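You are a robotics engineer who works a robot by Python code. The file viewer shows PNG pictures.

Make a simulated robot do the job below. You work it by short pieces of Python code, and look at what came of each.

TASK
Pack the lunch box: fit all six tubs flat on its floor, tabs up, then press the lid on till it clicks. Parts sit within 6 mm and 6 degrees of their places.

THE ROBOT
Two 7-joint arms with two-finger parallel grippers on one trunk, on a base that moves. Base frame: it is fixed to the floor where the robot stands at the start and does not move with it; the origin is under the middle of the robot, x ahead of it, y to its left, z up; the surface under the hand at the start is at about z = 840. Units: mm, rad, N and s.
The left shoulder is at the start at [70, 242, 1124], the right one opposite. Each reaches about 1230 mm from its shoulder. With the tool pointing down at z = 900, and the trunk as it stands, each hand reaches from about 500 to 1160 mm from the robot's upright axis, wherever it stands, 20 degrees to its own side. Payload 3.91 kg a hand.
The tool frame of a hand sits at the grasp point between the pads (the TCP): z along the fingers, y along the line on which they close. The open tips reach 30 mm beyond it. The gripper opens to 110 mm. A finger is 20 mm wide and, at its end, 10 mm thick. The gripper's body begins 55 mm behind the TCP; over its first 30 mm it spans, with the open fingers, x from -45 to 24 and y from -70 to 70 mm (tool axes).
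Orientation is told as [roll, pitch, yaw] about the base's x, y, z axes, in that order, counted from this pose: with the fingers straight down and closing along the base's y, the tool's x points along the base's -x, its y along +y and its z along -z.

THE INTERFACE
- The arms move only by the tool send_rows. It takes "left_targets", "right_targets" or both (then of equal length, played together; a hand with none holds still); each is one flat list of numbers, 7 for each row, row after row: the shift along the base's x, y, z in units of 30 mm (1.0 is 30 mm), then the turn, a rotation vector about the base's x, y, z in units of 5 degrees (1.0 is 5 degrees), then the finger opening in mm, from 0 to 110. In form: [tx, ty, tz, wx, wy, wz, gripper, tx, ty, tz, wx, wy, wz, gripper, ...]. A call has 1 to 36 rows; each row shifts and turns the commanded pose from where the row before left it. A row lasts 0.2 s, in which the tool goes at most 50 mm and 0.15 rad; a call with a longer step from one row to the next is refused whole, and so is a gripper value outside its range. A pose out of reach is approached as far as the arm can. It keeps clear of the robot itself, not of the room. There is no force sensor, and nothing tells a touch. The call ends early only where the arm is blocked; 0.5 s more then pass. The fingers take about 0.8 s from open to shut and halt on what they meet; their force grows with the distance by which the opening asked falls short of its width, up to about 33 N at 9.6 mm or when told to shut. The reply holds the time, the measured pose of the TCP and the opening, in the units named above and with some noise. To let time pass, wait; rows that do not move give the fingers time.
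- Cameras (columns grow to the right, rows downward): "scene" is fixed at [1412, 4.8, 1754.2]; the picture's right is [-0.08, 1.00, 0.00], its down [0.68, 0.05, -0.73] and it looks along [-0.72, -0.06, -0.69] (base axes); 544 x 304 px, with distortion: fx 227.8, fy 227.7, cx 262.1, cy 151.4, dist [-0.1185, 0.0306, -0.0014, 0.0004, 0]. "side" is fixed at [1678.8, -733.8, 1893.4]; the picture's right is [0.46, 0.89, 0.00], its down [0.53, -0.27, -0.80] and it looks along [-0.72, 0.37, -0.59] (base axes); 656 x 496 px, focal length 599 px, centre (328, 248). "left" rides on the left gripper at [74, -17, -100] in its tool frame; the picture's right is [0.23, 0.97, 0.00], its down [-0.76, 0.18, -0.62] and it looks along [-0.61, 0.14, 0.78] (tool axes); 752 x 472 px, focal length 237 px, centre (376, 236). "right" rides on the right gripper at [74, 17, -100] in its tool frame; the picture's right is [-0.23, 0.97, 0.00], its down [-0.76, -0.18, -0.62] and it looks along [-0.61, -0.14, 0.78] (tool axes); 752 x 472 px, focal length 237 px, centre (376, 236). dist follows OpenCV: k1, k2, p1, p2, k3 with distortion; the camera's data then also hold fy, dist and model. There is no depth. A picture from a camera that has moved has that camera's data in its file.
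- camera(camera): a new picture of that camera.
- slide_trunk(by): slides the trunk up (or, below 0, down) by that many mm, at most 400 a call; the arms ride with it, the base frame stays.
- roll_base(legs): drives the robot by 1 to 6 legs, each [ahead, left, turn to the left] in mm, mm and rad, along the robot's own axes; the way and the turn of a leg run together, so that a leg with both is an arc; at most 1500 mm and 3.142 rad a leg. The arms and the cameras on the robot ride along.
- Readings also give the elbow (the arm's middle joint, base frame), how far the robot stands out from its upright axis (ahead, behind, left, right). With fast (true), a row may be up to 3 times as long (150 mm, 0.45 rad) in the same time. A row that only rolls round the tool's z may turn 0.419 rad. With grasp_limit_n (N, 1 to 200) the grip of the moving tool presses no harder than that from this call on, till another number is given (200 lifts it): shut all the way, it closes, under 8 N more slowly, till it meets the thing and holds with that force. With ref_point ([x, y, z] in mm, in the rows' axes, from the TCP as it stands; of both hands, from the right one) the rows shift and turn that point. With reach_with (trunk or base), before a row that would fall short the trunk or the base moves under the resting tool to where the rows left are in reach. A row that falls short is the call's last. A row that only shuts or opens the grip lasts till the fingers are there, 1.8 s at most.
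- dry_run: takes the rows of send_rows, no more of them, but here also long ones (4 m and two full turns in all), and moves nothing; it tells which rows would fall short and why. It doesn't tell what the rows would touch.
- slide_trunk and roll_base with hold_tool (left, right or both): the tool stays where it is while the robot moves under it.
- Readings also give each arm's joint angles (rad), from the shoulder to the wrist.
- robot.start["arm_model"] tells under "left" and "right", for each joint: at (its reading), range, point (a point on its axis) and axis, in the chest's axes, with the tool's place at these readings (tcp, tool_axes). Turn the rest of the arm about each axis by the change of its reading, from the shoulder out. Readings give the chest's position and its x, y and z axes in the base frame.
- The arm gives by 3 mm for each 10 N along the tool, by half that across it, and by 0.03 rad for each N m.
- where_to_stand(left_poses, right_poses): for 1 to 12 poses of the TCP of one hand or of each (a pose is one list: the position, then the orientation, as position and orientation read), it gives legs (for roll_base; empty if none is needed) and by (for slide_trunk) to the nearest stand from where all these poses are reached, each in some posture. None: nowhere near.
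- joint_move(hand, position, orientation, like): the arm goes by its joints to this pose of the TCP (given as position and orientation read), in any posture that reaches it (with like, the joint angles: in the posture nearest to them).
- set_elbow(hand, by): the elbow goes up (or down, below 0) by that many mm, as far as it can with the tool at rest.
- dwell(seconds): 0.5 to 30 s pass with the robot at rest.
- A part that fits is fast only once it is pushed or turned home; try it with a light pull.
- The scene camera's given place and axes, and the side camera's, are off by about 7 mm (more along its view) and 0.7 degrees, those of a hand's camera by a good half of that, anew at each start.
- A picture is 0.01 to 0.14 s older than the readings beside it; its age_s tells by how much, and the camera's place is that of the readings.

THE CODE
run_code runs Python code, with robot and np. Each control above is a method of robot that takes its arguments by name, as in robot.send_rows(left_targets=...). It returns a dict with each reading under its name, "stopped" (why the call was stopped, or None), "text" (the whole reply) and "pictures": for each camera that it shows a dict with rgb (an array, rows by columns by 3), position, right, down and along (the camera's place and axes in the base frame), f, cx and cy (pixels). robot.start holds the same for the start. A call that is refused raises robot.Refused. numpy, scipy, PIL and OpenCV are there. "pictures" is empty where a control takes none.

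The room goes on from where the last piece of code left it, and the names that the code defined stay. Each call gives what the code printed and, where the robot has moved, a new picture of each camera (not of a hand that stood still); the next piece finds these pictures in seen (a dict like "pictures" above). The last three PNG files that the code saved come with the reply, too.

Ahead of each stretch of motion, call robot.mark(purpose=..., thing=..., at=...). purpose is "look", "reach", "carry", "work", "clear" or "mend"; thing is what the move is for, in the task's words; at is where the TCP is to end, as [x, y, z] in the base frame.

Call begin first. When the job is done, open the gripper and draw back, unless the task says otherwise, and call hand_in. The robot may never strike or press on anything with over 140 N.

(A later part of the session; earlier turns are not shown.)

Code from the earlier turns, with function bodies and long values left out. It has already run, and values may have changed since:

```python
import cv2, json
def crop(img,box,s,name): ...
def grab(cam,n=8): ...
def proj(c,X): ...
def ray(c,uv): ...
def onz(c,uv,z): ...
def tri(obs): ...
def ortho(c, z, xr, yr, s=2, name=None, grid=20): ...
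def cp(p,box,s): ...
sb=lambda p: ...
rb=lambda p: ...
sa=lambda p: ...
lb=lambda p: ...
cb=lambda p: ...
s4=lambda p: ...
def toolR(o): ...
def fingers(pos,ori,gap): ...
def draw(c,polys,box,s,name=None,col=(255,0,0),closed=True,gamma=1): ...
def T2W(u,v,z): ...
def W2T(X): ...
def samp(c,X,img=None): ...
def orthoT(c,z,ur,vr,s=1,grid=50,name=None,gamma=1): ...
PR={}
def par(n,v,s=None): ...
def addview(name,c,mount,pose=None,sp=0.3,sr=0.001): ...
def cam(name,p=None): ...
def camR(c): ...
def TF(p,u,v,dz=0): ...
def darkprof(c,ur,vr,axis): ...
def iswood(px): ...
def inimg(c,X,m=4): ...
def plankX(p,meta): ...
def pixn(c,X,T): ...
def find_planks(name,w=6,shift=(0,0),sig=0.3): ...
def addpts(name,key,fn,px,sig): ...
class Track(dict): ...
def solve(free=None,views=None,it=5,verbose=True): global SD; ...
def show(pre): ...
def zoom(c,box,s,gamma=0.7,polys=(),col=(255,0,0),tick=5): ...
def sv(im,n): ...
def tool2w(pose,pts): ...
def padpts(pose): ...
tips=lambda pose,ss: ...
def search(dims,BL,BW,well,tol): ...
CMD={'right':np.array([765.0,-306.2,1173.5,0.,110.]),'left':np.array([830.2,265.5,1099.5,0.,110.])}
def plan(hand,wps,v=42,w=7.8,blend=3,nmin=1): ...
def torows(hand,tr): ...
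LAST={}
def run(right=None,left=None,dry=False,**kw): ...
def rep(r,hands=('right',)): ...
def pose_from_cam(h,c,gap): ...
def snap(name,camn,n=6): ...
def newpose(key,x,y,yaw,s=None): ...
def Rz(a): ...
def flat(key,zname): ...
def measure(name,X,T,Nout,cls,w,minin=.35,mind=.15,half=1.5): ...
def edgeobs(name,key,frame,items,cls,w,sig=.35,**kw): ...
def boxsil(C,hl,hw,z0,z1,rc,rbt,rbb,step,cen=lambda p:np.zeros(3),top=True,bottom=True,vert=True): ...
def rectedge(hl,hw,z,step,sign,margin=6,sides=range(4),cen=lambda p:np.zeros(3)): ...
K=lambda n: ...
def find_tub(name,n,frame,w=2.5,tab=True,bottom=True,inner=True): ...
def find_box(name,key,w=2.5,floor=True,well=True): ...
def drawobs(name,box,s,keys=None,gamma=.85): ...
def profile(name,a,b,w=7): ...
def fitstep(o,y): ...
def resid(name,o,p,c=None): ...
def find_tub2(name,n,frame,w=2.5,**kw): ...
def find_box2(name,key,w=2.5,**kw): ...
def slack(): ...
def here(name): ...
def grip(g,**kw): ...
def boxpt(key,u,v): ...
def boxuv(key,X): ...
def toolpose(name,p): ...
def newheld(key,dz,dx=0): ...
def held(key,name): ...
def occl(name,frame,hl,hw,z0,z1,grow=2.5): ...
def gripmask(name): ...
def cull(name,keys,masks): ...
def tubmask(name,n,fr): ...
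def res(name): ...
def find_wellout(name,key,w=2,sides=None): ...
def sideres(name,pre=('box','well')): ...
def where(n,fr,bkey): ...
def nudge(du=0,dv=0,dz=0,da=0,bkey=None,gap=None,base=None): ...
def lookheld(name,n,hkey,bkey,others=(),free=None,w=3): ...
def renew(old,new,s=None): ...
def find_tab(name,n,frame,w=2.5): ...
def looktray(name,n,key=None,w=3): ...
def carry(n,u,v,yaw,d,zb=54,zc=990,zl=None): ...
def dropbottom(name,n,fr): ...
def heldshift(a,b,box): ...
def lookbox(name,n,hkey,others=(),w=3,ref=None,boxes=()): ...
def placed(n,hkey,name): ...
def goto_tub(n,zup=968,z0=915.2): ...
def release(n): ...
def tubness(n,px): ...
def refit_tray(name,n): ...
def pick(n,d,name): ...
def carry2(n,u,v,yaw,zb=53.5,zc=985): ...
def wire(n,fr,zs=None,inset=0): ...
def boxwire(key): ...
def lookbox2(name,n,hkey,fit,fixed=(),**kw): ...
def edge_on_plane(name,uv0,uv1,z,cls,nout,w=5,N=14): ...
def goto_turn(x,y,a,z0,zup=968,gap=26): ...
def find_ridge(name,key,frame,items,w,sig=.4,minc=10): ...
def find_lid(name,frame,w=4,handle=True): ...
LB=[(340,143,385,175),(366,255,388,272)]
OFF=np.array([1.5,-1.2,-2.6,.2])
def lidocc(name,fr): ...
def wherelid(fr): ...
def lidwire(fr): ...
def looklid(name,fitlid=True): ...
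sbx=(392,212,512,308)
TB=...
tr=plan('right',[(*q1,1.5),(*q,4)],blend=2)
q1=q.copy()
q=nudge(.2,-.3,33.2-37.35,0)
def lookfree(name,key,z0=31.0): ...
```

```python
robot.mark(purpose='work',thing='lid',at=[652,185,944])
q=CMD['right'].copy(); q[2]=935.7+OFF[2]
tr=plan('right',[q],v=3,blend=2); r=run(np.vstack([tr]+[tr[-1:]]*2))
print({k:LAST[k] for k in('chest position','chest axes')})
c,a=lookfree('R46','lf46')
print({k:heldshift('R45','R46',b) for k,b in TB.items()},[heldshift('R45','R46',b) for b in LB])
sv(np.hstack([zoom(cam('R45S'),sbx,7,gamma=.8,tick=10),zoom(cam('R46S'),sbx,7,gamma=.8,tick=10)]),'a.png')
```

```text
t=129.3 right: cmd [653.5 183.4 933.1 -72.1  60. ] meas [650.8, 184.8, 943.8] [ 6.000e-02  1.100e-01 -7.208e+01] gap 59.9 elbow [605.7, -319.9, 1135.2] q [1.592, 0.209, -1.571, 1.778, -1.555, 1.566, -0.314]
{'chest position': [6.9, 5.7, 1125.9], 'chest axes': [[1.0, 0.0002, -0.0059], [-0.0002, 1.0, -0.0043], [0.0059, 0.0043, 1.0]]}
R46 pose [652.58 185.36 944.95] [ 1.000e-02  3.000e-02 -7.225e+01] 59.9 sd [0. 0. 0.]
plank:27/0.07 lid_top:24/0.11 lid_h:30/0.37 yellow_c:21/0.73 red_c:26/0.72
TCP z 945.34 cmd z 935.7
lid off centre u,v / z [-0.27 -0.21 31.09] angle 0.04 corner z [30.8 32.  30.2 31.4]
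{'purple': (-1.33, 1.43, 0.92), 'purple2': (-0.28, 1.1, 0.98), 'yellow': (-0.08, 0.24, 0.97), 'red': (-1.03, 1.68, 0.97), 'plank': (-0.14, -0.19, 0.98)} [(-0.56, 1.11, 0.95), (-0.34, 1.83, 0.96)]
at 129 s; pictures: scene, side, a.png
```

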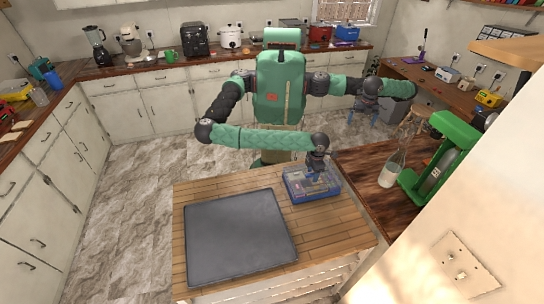

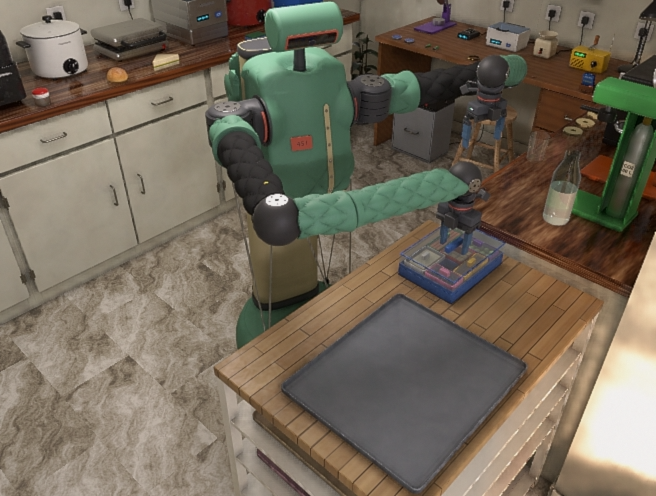

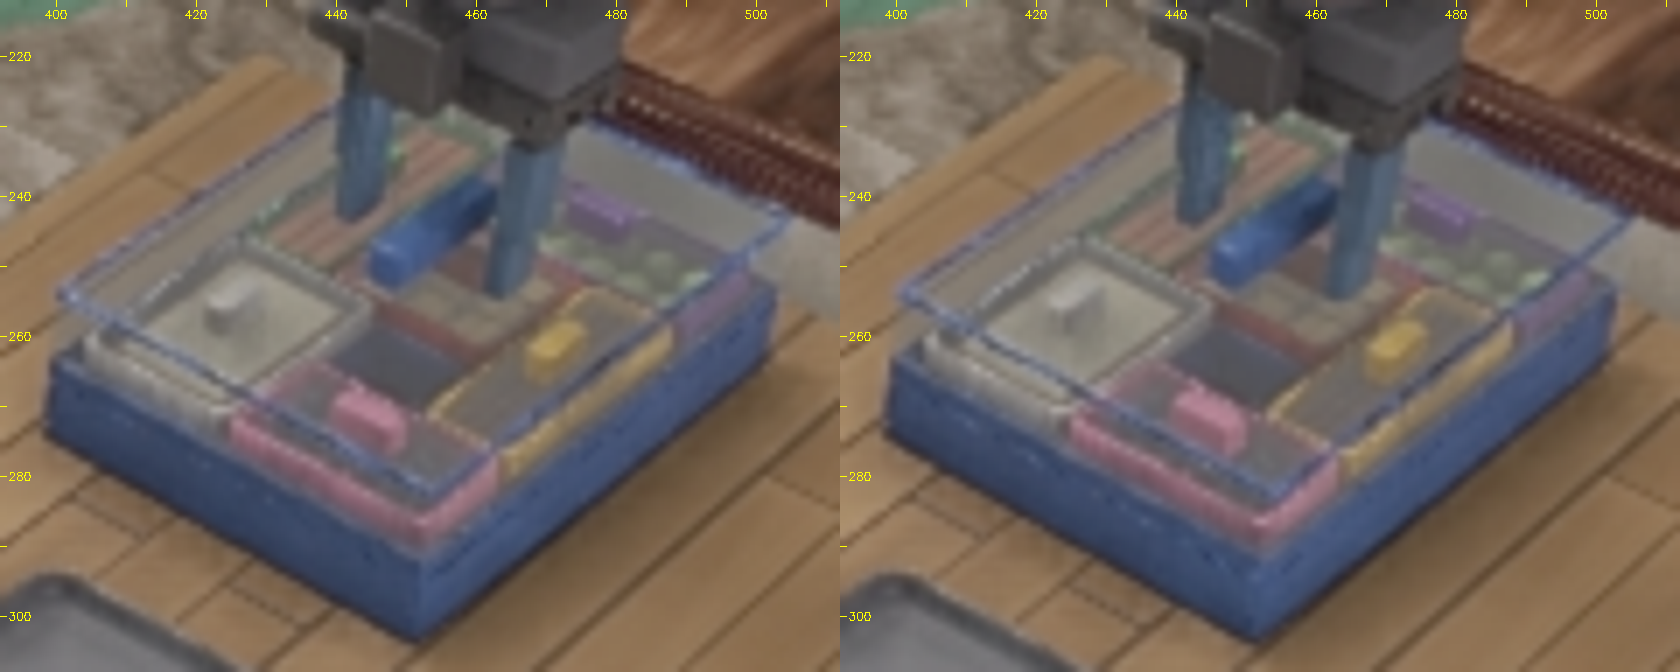

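```python
robot.mark(purpose='work',thing='lid',at=[652,185,944])
q=CMD['right'].copy(); q[2]=928+OFF[2]
tr=plan('right',[q],v=4,blend=2); r=run(np.vstack([tr]+[tr[-1:]]*2))
c,a=lookfree('R47','lf47')
robot.mark(purpose='work',thing='lid',at=[652,185,948])
q=CMD['right'].copy(); q[2]=947.5+OFF[2]
r=run(plan('right',[q],v=6,blend=2))
c,a=lookfree('R48','lf48')
o,R=toolpose('R48',PR); print('lid in tool',R.T@(np.array([PR['lf48_x'],PR['lf48_y'],PR['lf48_z']])-o))
```

```text
t=130.4 right: cmd [653.5 183.4 925.4 -72.1  60. ] meas [650.8, 184.8, 943.8] [ 6.000e-02  1.100e-01 -7.208e+01] gap 59.9 elbow [607.4, -319.5, 1138.8] q [1.59, 0.208, -1.571, 1.773, -1.555, 1.567, -0.316]
R47 pose [652.58 185.36 944.85] [ 1.000e-02  4.000e-02 -7.225e+01] 59.9 sd [0. 0. 0.]
plank:27/0.06 lid_top:24/0.09 lid_h:30/0.36 yellow_c:22/0.83 red_c:26/0.79
TCP z 945.32 cmd z 928.0
lid off centre u,v / z [-0.32 -0.11 31.04] angle 0.03 corner z [30.7 32.  30.1 31.3]
t=132.0 right: cmd [653.5 183.4 944.9 -72.1  60. ] meas [651.2, 184.7, 946.8] [-1.700e-01 -6.000e-02 -7.219e+01] gap 60.0 elbow [606.2, -319.7, 1142.0] q [1.595, 0.209, -1.567, 1.782, -1.55, 1.574, -0.311]
R48 pose [651.54 184.93 948.12] [ -0.23  -0.27 -72.17] 60.0 sd [0. 0. 0.]
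plank:27/0.05 lid_top:24/0.13 lid_h:30/0.16 yellow_c:21/0.83 red_c:24/0.77
TCP z 948.21 cmd z 947.5
lid off centre u,v / z [-0.42 -0.12 31.15] angle 0.05 corner z [30.8 31.8 30.5 31.5]
lid in tool [ -0.59943848   0.25142648 -77.06412215]
at 132 s; pictures: scene, side
```

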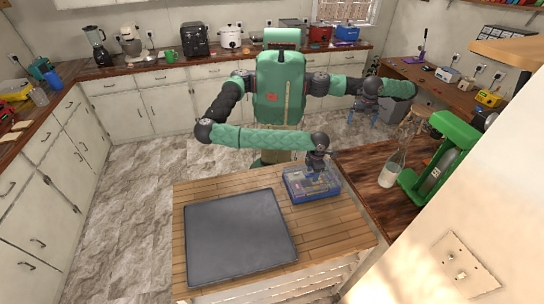

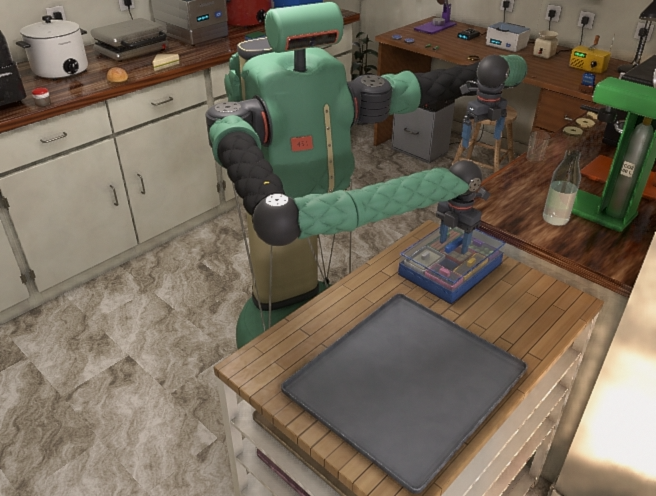

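```python
robot.mark(purpose='work',thing='lid',at=[652,185,952])
r=grip(0,grasp_limit_n=2)
for i in range(3):
    if r['right_finger_gap']<16.6: break
    r=grip(0)
c_=CMD['right'].copy()
r=run(np.vstack([c_[None],plan('right',[nudge(dz=4.5)],v=2,blend=2)]))
c,a=lookfree('R49','lf49',33)
sv(np.hstack([zoom(cam('R48S'),sbx,7,gamma=.8,tick=10),zoom(cam('R49S'),sbx,7,gamma=.8,tick=10)]),'a.png')
```

```text
t=135.8 right: cmd [653.5 183.4 944.9 -72.1   0. ] meas [651.6, 184.2, 946.7] [-1.700e-01 -6.000e-02 -7.219e+01] gap 15.9 elbow [605.1, -321.1, 1140.9] q [1.595, 0.211, -1.566, 1.782, -1.55, 1.573, -0.311]
t=137.1 right: cmd [653.5 183.4 949.4 -72.1   0. ] meas [651.0, 184.5, 948.5] [-6.000e-02 -6.000e-02 -7.219e+01] gap 16.0 elbow [603.7, -320.1, 1142.2] q [1.597, 0.213, -1.564, 1.785, -1.55, 1.574, -0.311]
R49 pose [651.18 184.16 949.58] [-6.000e-02 -1.200e-01 -7.223e+01] 16.0 sd [0. 0. 0.]
plank:31/0.06 lid_top:31/0.07 lid_h:11/0.46 yellow_c:34/0.55 red_c:24/0.51
TCP z 950.06 cmd z 952.0
lid off centre u,v / z [ 0.1  -0.27 31.14] angle 0.06 corner z [30.7 31.8 30.5 31.6]
at 137 s; pictures: scene, right, side, a.png
```

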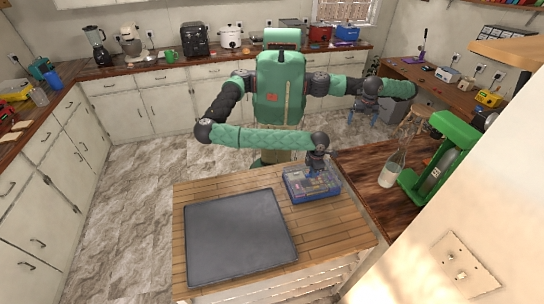

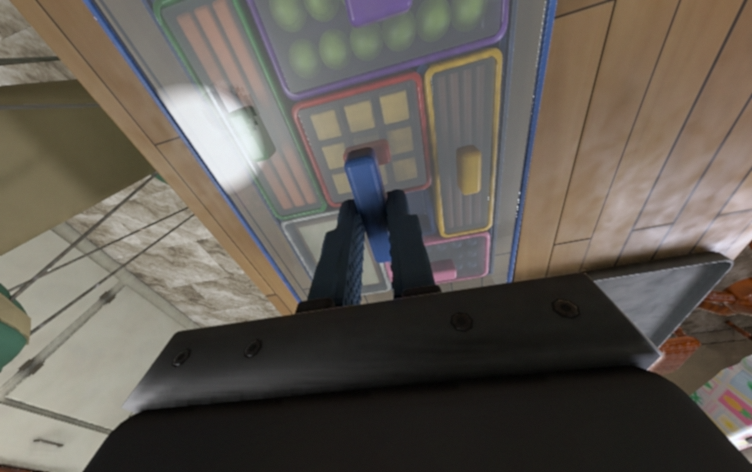

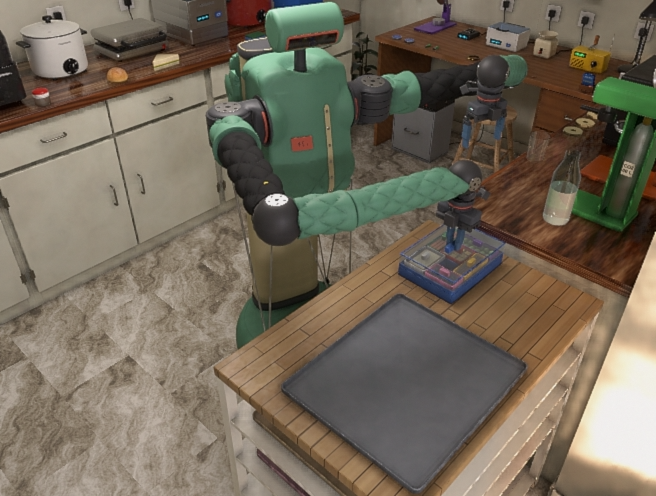

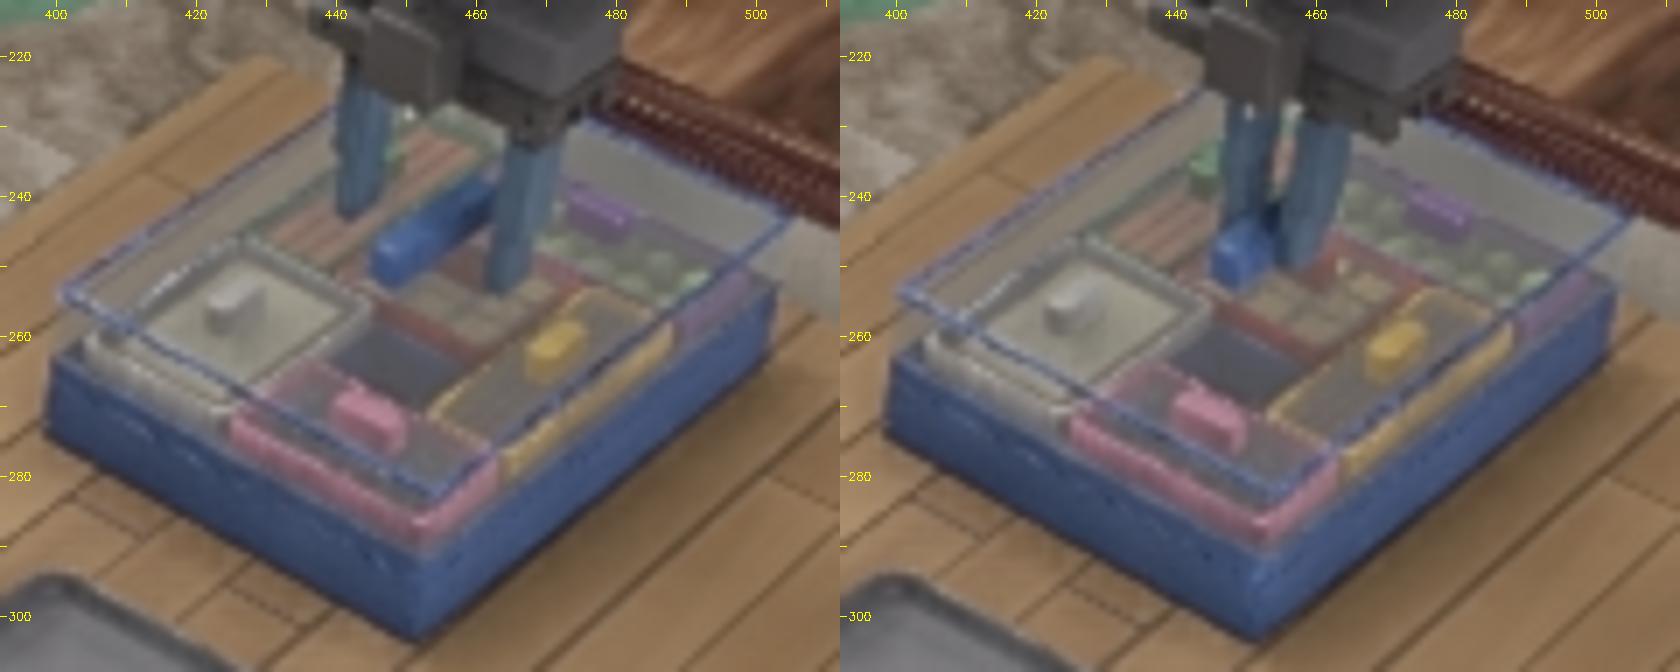

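```python
import inspect
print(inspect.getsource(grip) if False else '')
print(CMD)
robot.mark(purpose='clear',thing='lid',at=[670,100,1080])
r=grip(60,grasp_limit_n=200)
print(r['text'] if isinstance(r,dict) else r)
```

```text
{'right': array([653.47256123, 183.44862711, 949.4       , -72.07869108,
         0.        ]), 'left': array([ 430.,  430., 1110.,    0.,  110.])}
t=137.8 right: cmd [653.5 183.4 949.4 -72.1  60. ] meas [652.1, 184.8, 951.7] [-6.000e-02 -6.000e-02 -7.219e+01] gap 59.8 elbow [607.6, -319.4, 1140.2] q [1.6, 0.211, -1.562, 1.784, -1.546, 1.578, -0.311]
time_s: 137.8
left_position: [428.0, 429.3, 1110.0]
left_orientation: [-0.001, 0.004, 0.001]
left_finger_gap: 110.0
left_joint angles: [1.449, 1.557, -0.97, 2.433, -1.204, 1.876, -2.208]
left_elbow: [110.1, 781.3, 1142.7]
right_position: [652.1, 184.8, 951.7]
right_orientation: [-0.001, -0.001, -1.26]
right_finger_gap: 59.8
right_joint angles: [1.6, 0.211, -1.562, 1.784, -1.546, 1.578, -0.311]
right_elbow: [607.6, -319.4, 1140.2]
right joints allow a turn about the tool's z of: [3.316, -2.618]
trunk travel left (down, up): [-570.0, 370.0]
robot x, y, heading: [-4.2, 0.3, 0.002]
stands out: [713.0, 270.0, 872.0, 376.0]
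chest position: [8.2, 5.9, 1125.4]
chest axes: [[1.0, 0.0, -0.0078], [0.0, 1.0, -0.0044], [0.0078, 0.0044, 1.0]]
at 138 s; pictures: scene, right, side
```

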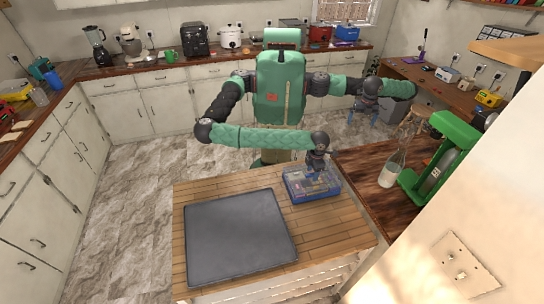

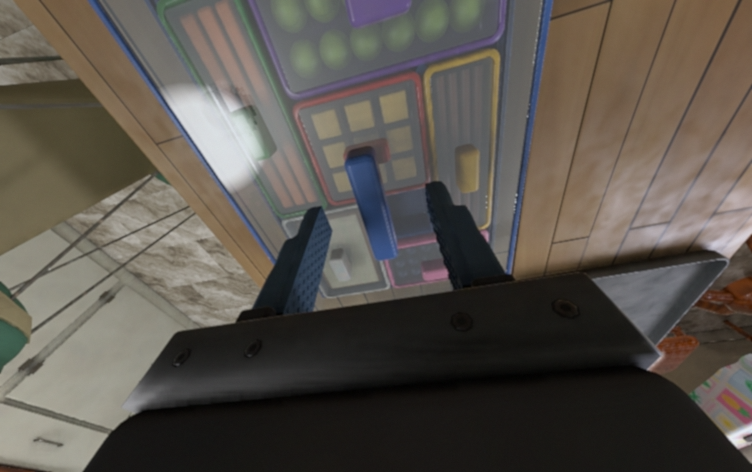

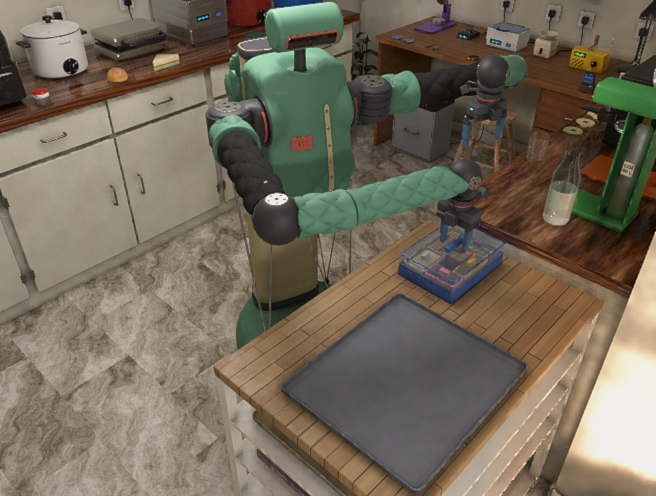

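```python
r=run(plan('right',[(653.5,183.4,1000,-72.1,90,25),(660,90,1090,-72.1,110)]))
snap('Sx','side',6)
im=zoom(cam('Sx'),sbx,7) 
print(type(im))
sv(im,'a.png')
```

```text
t=139.8 right: cmd [ 660.    90.  1090.   -72.1  110. ] meas [658.0, 92.3, 1091.8] [-6.000e-02 -6.000e-02 -7.208e+01] gap 108.0 elbow [576.8, -403.5, 1208.8] q [1.723, 0.367, -1.433, 1.85, -1.386, 1.712, -0.379]
<class 'numpy.ndarray'>
at 140 s; pictures: scene, right, side, a.png
```

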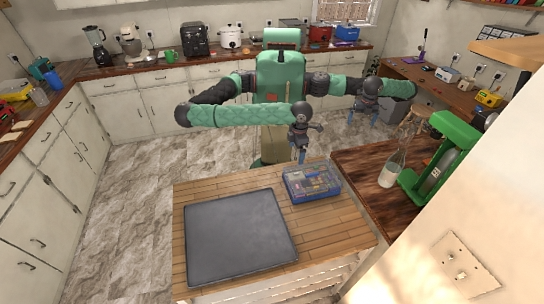

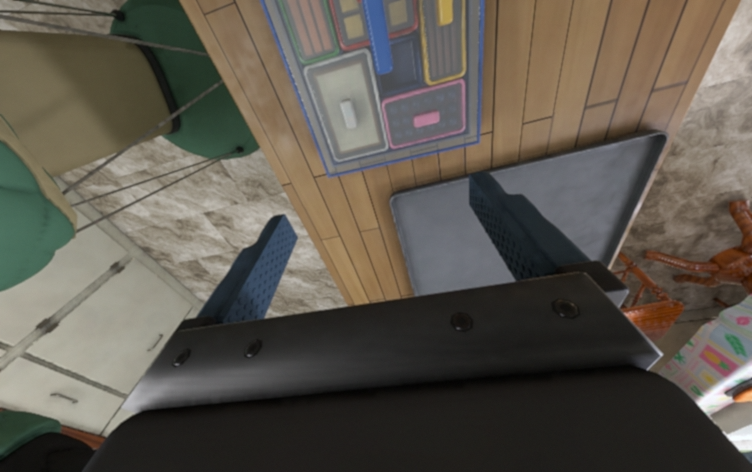

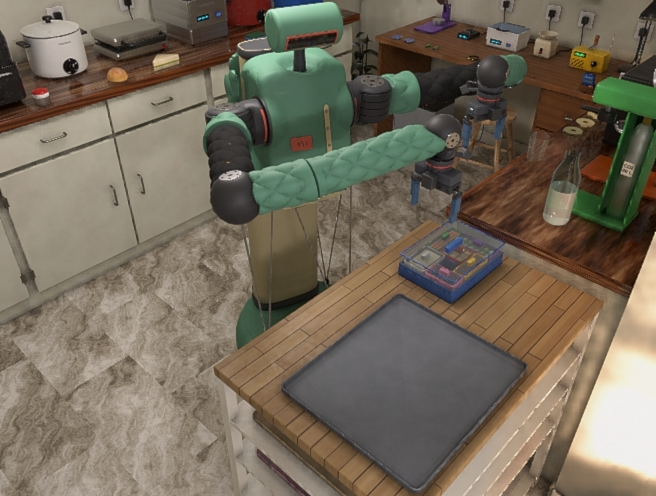

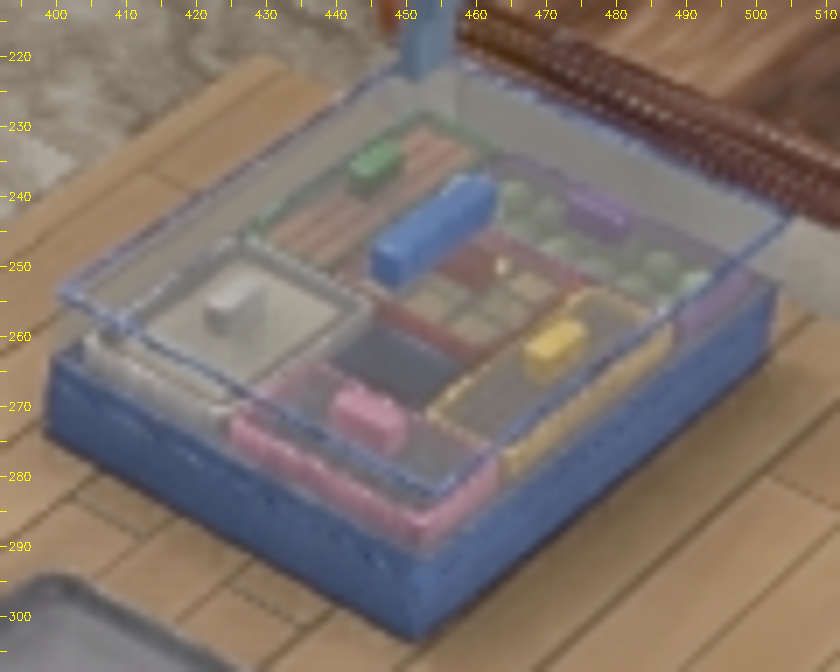

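Request:
hand_in()

```text
Handed in.
```

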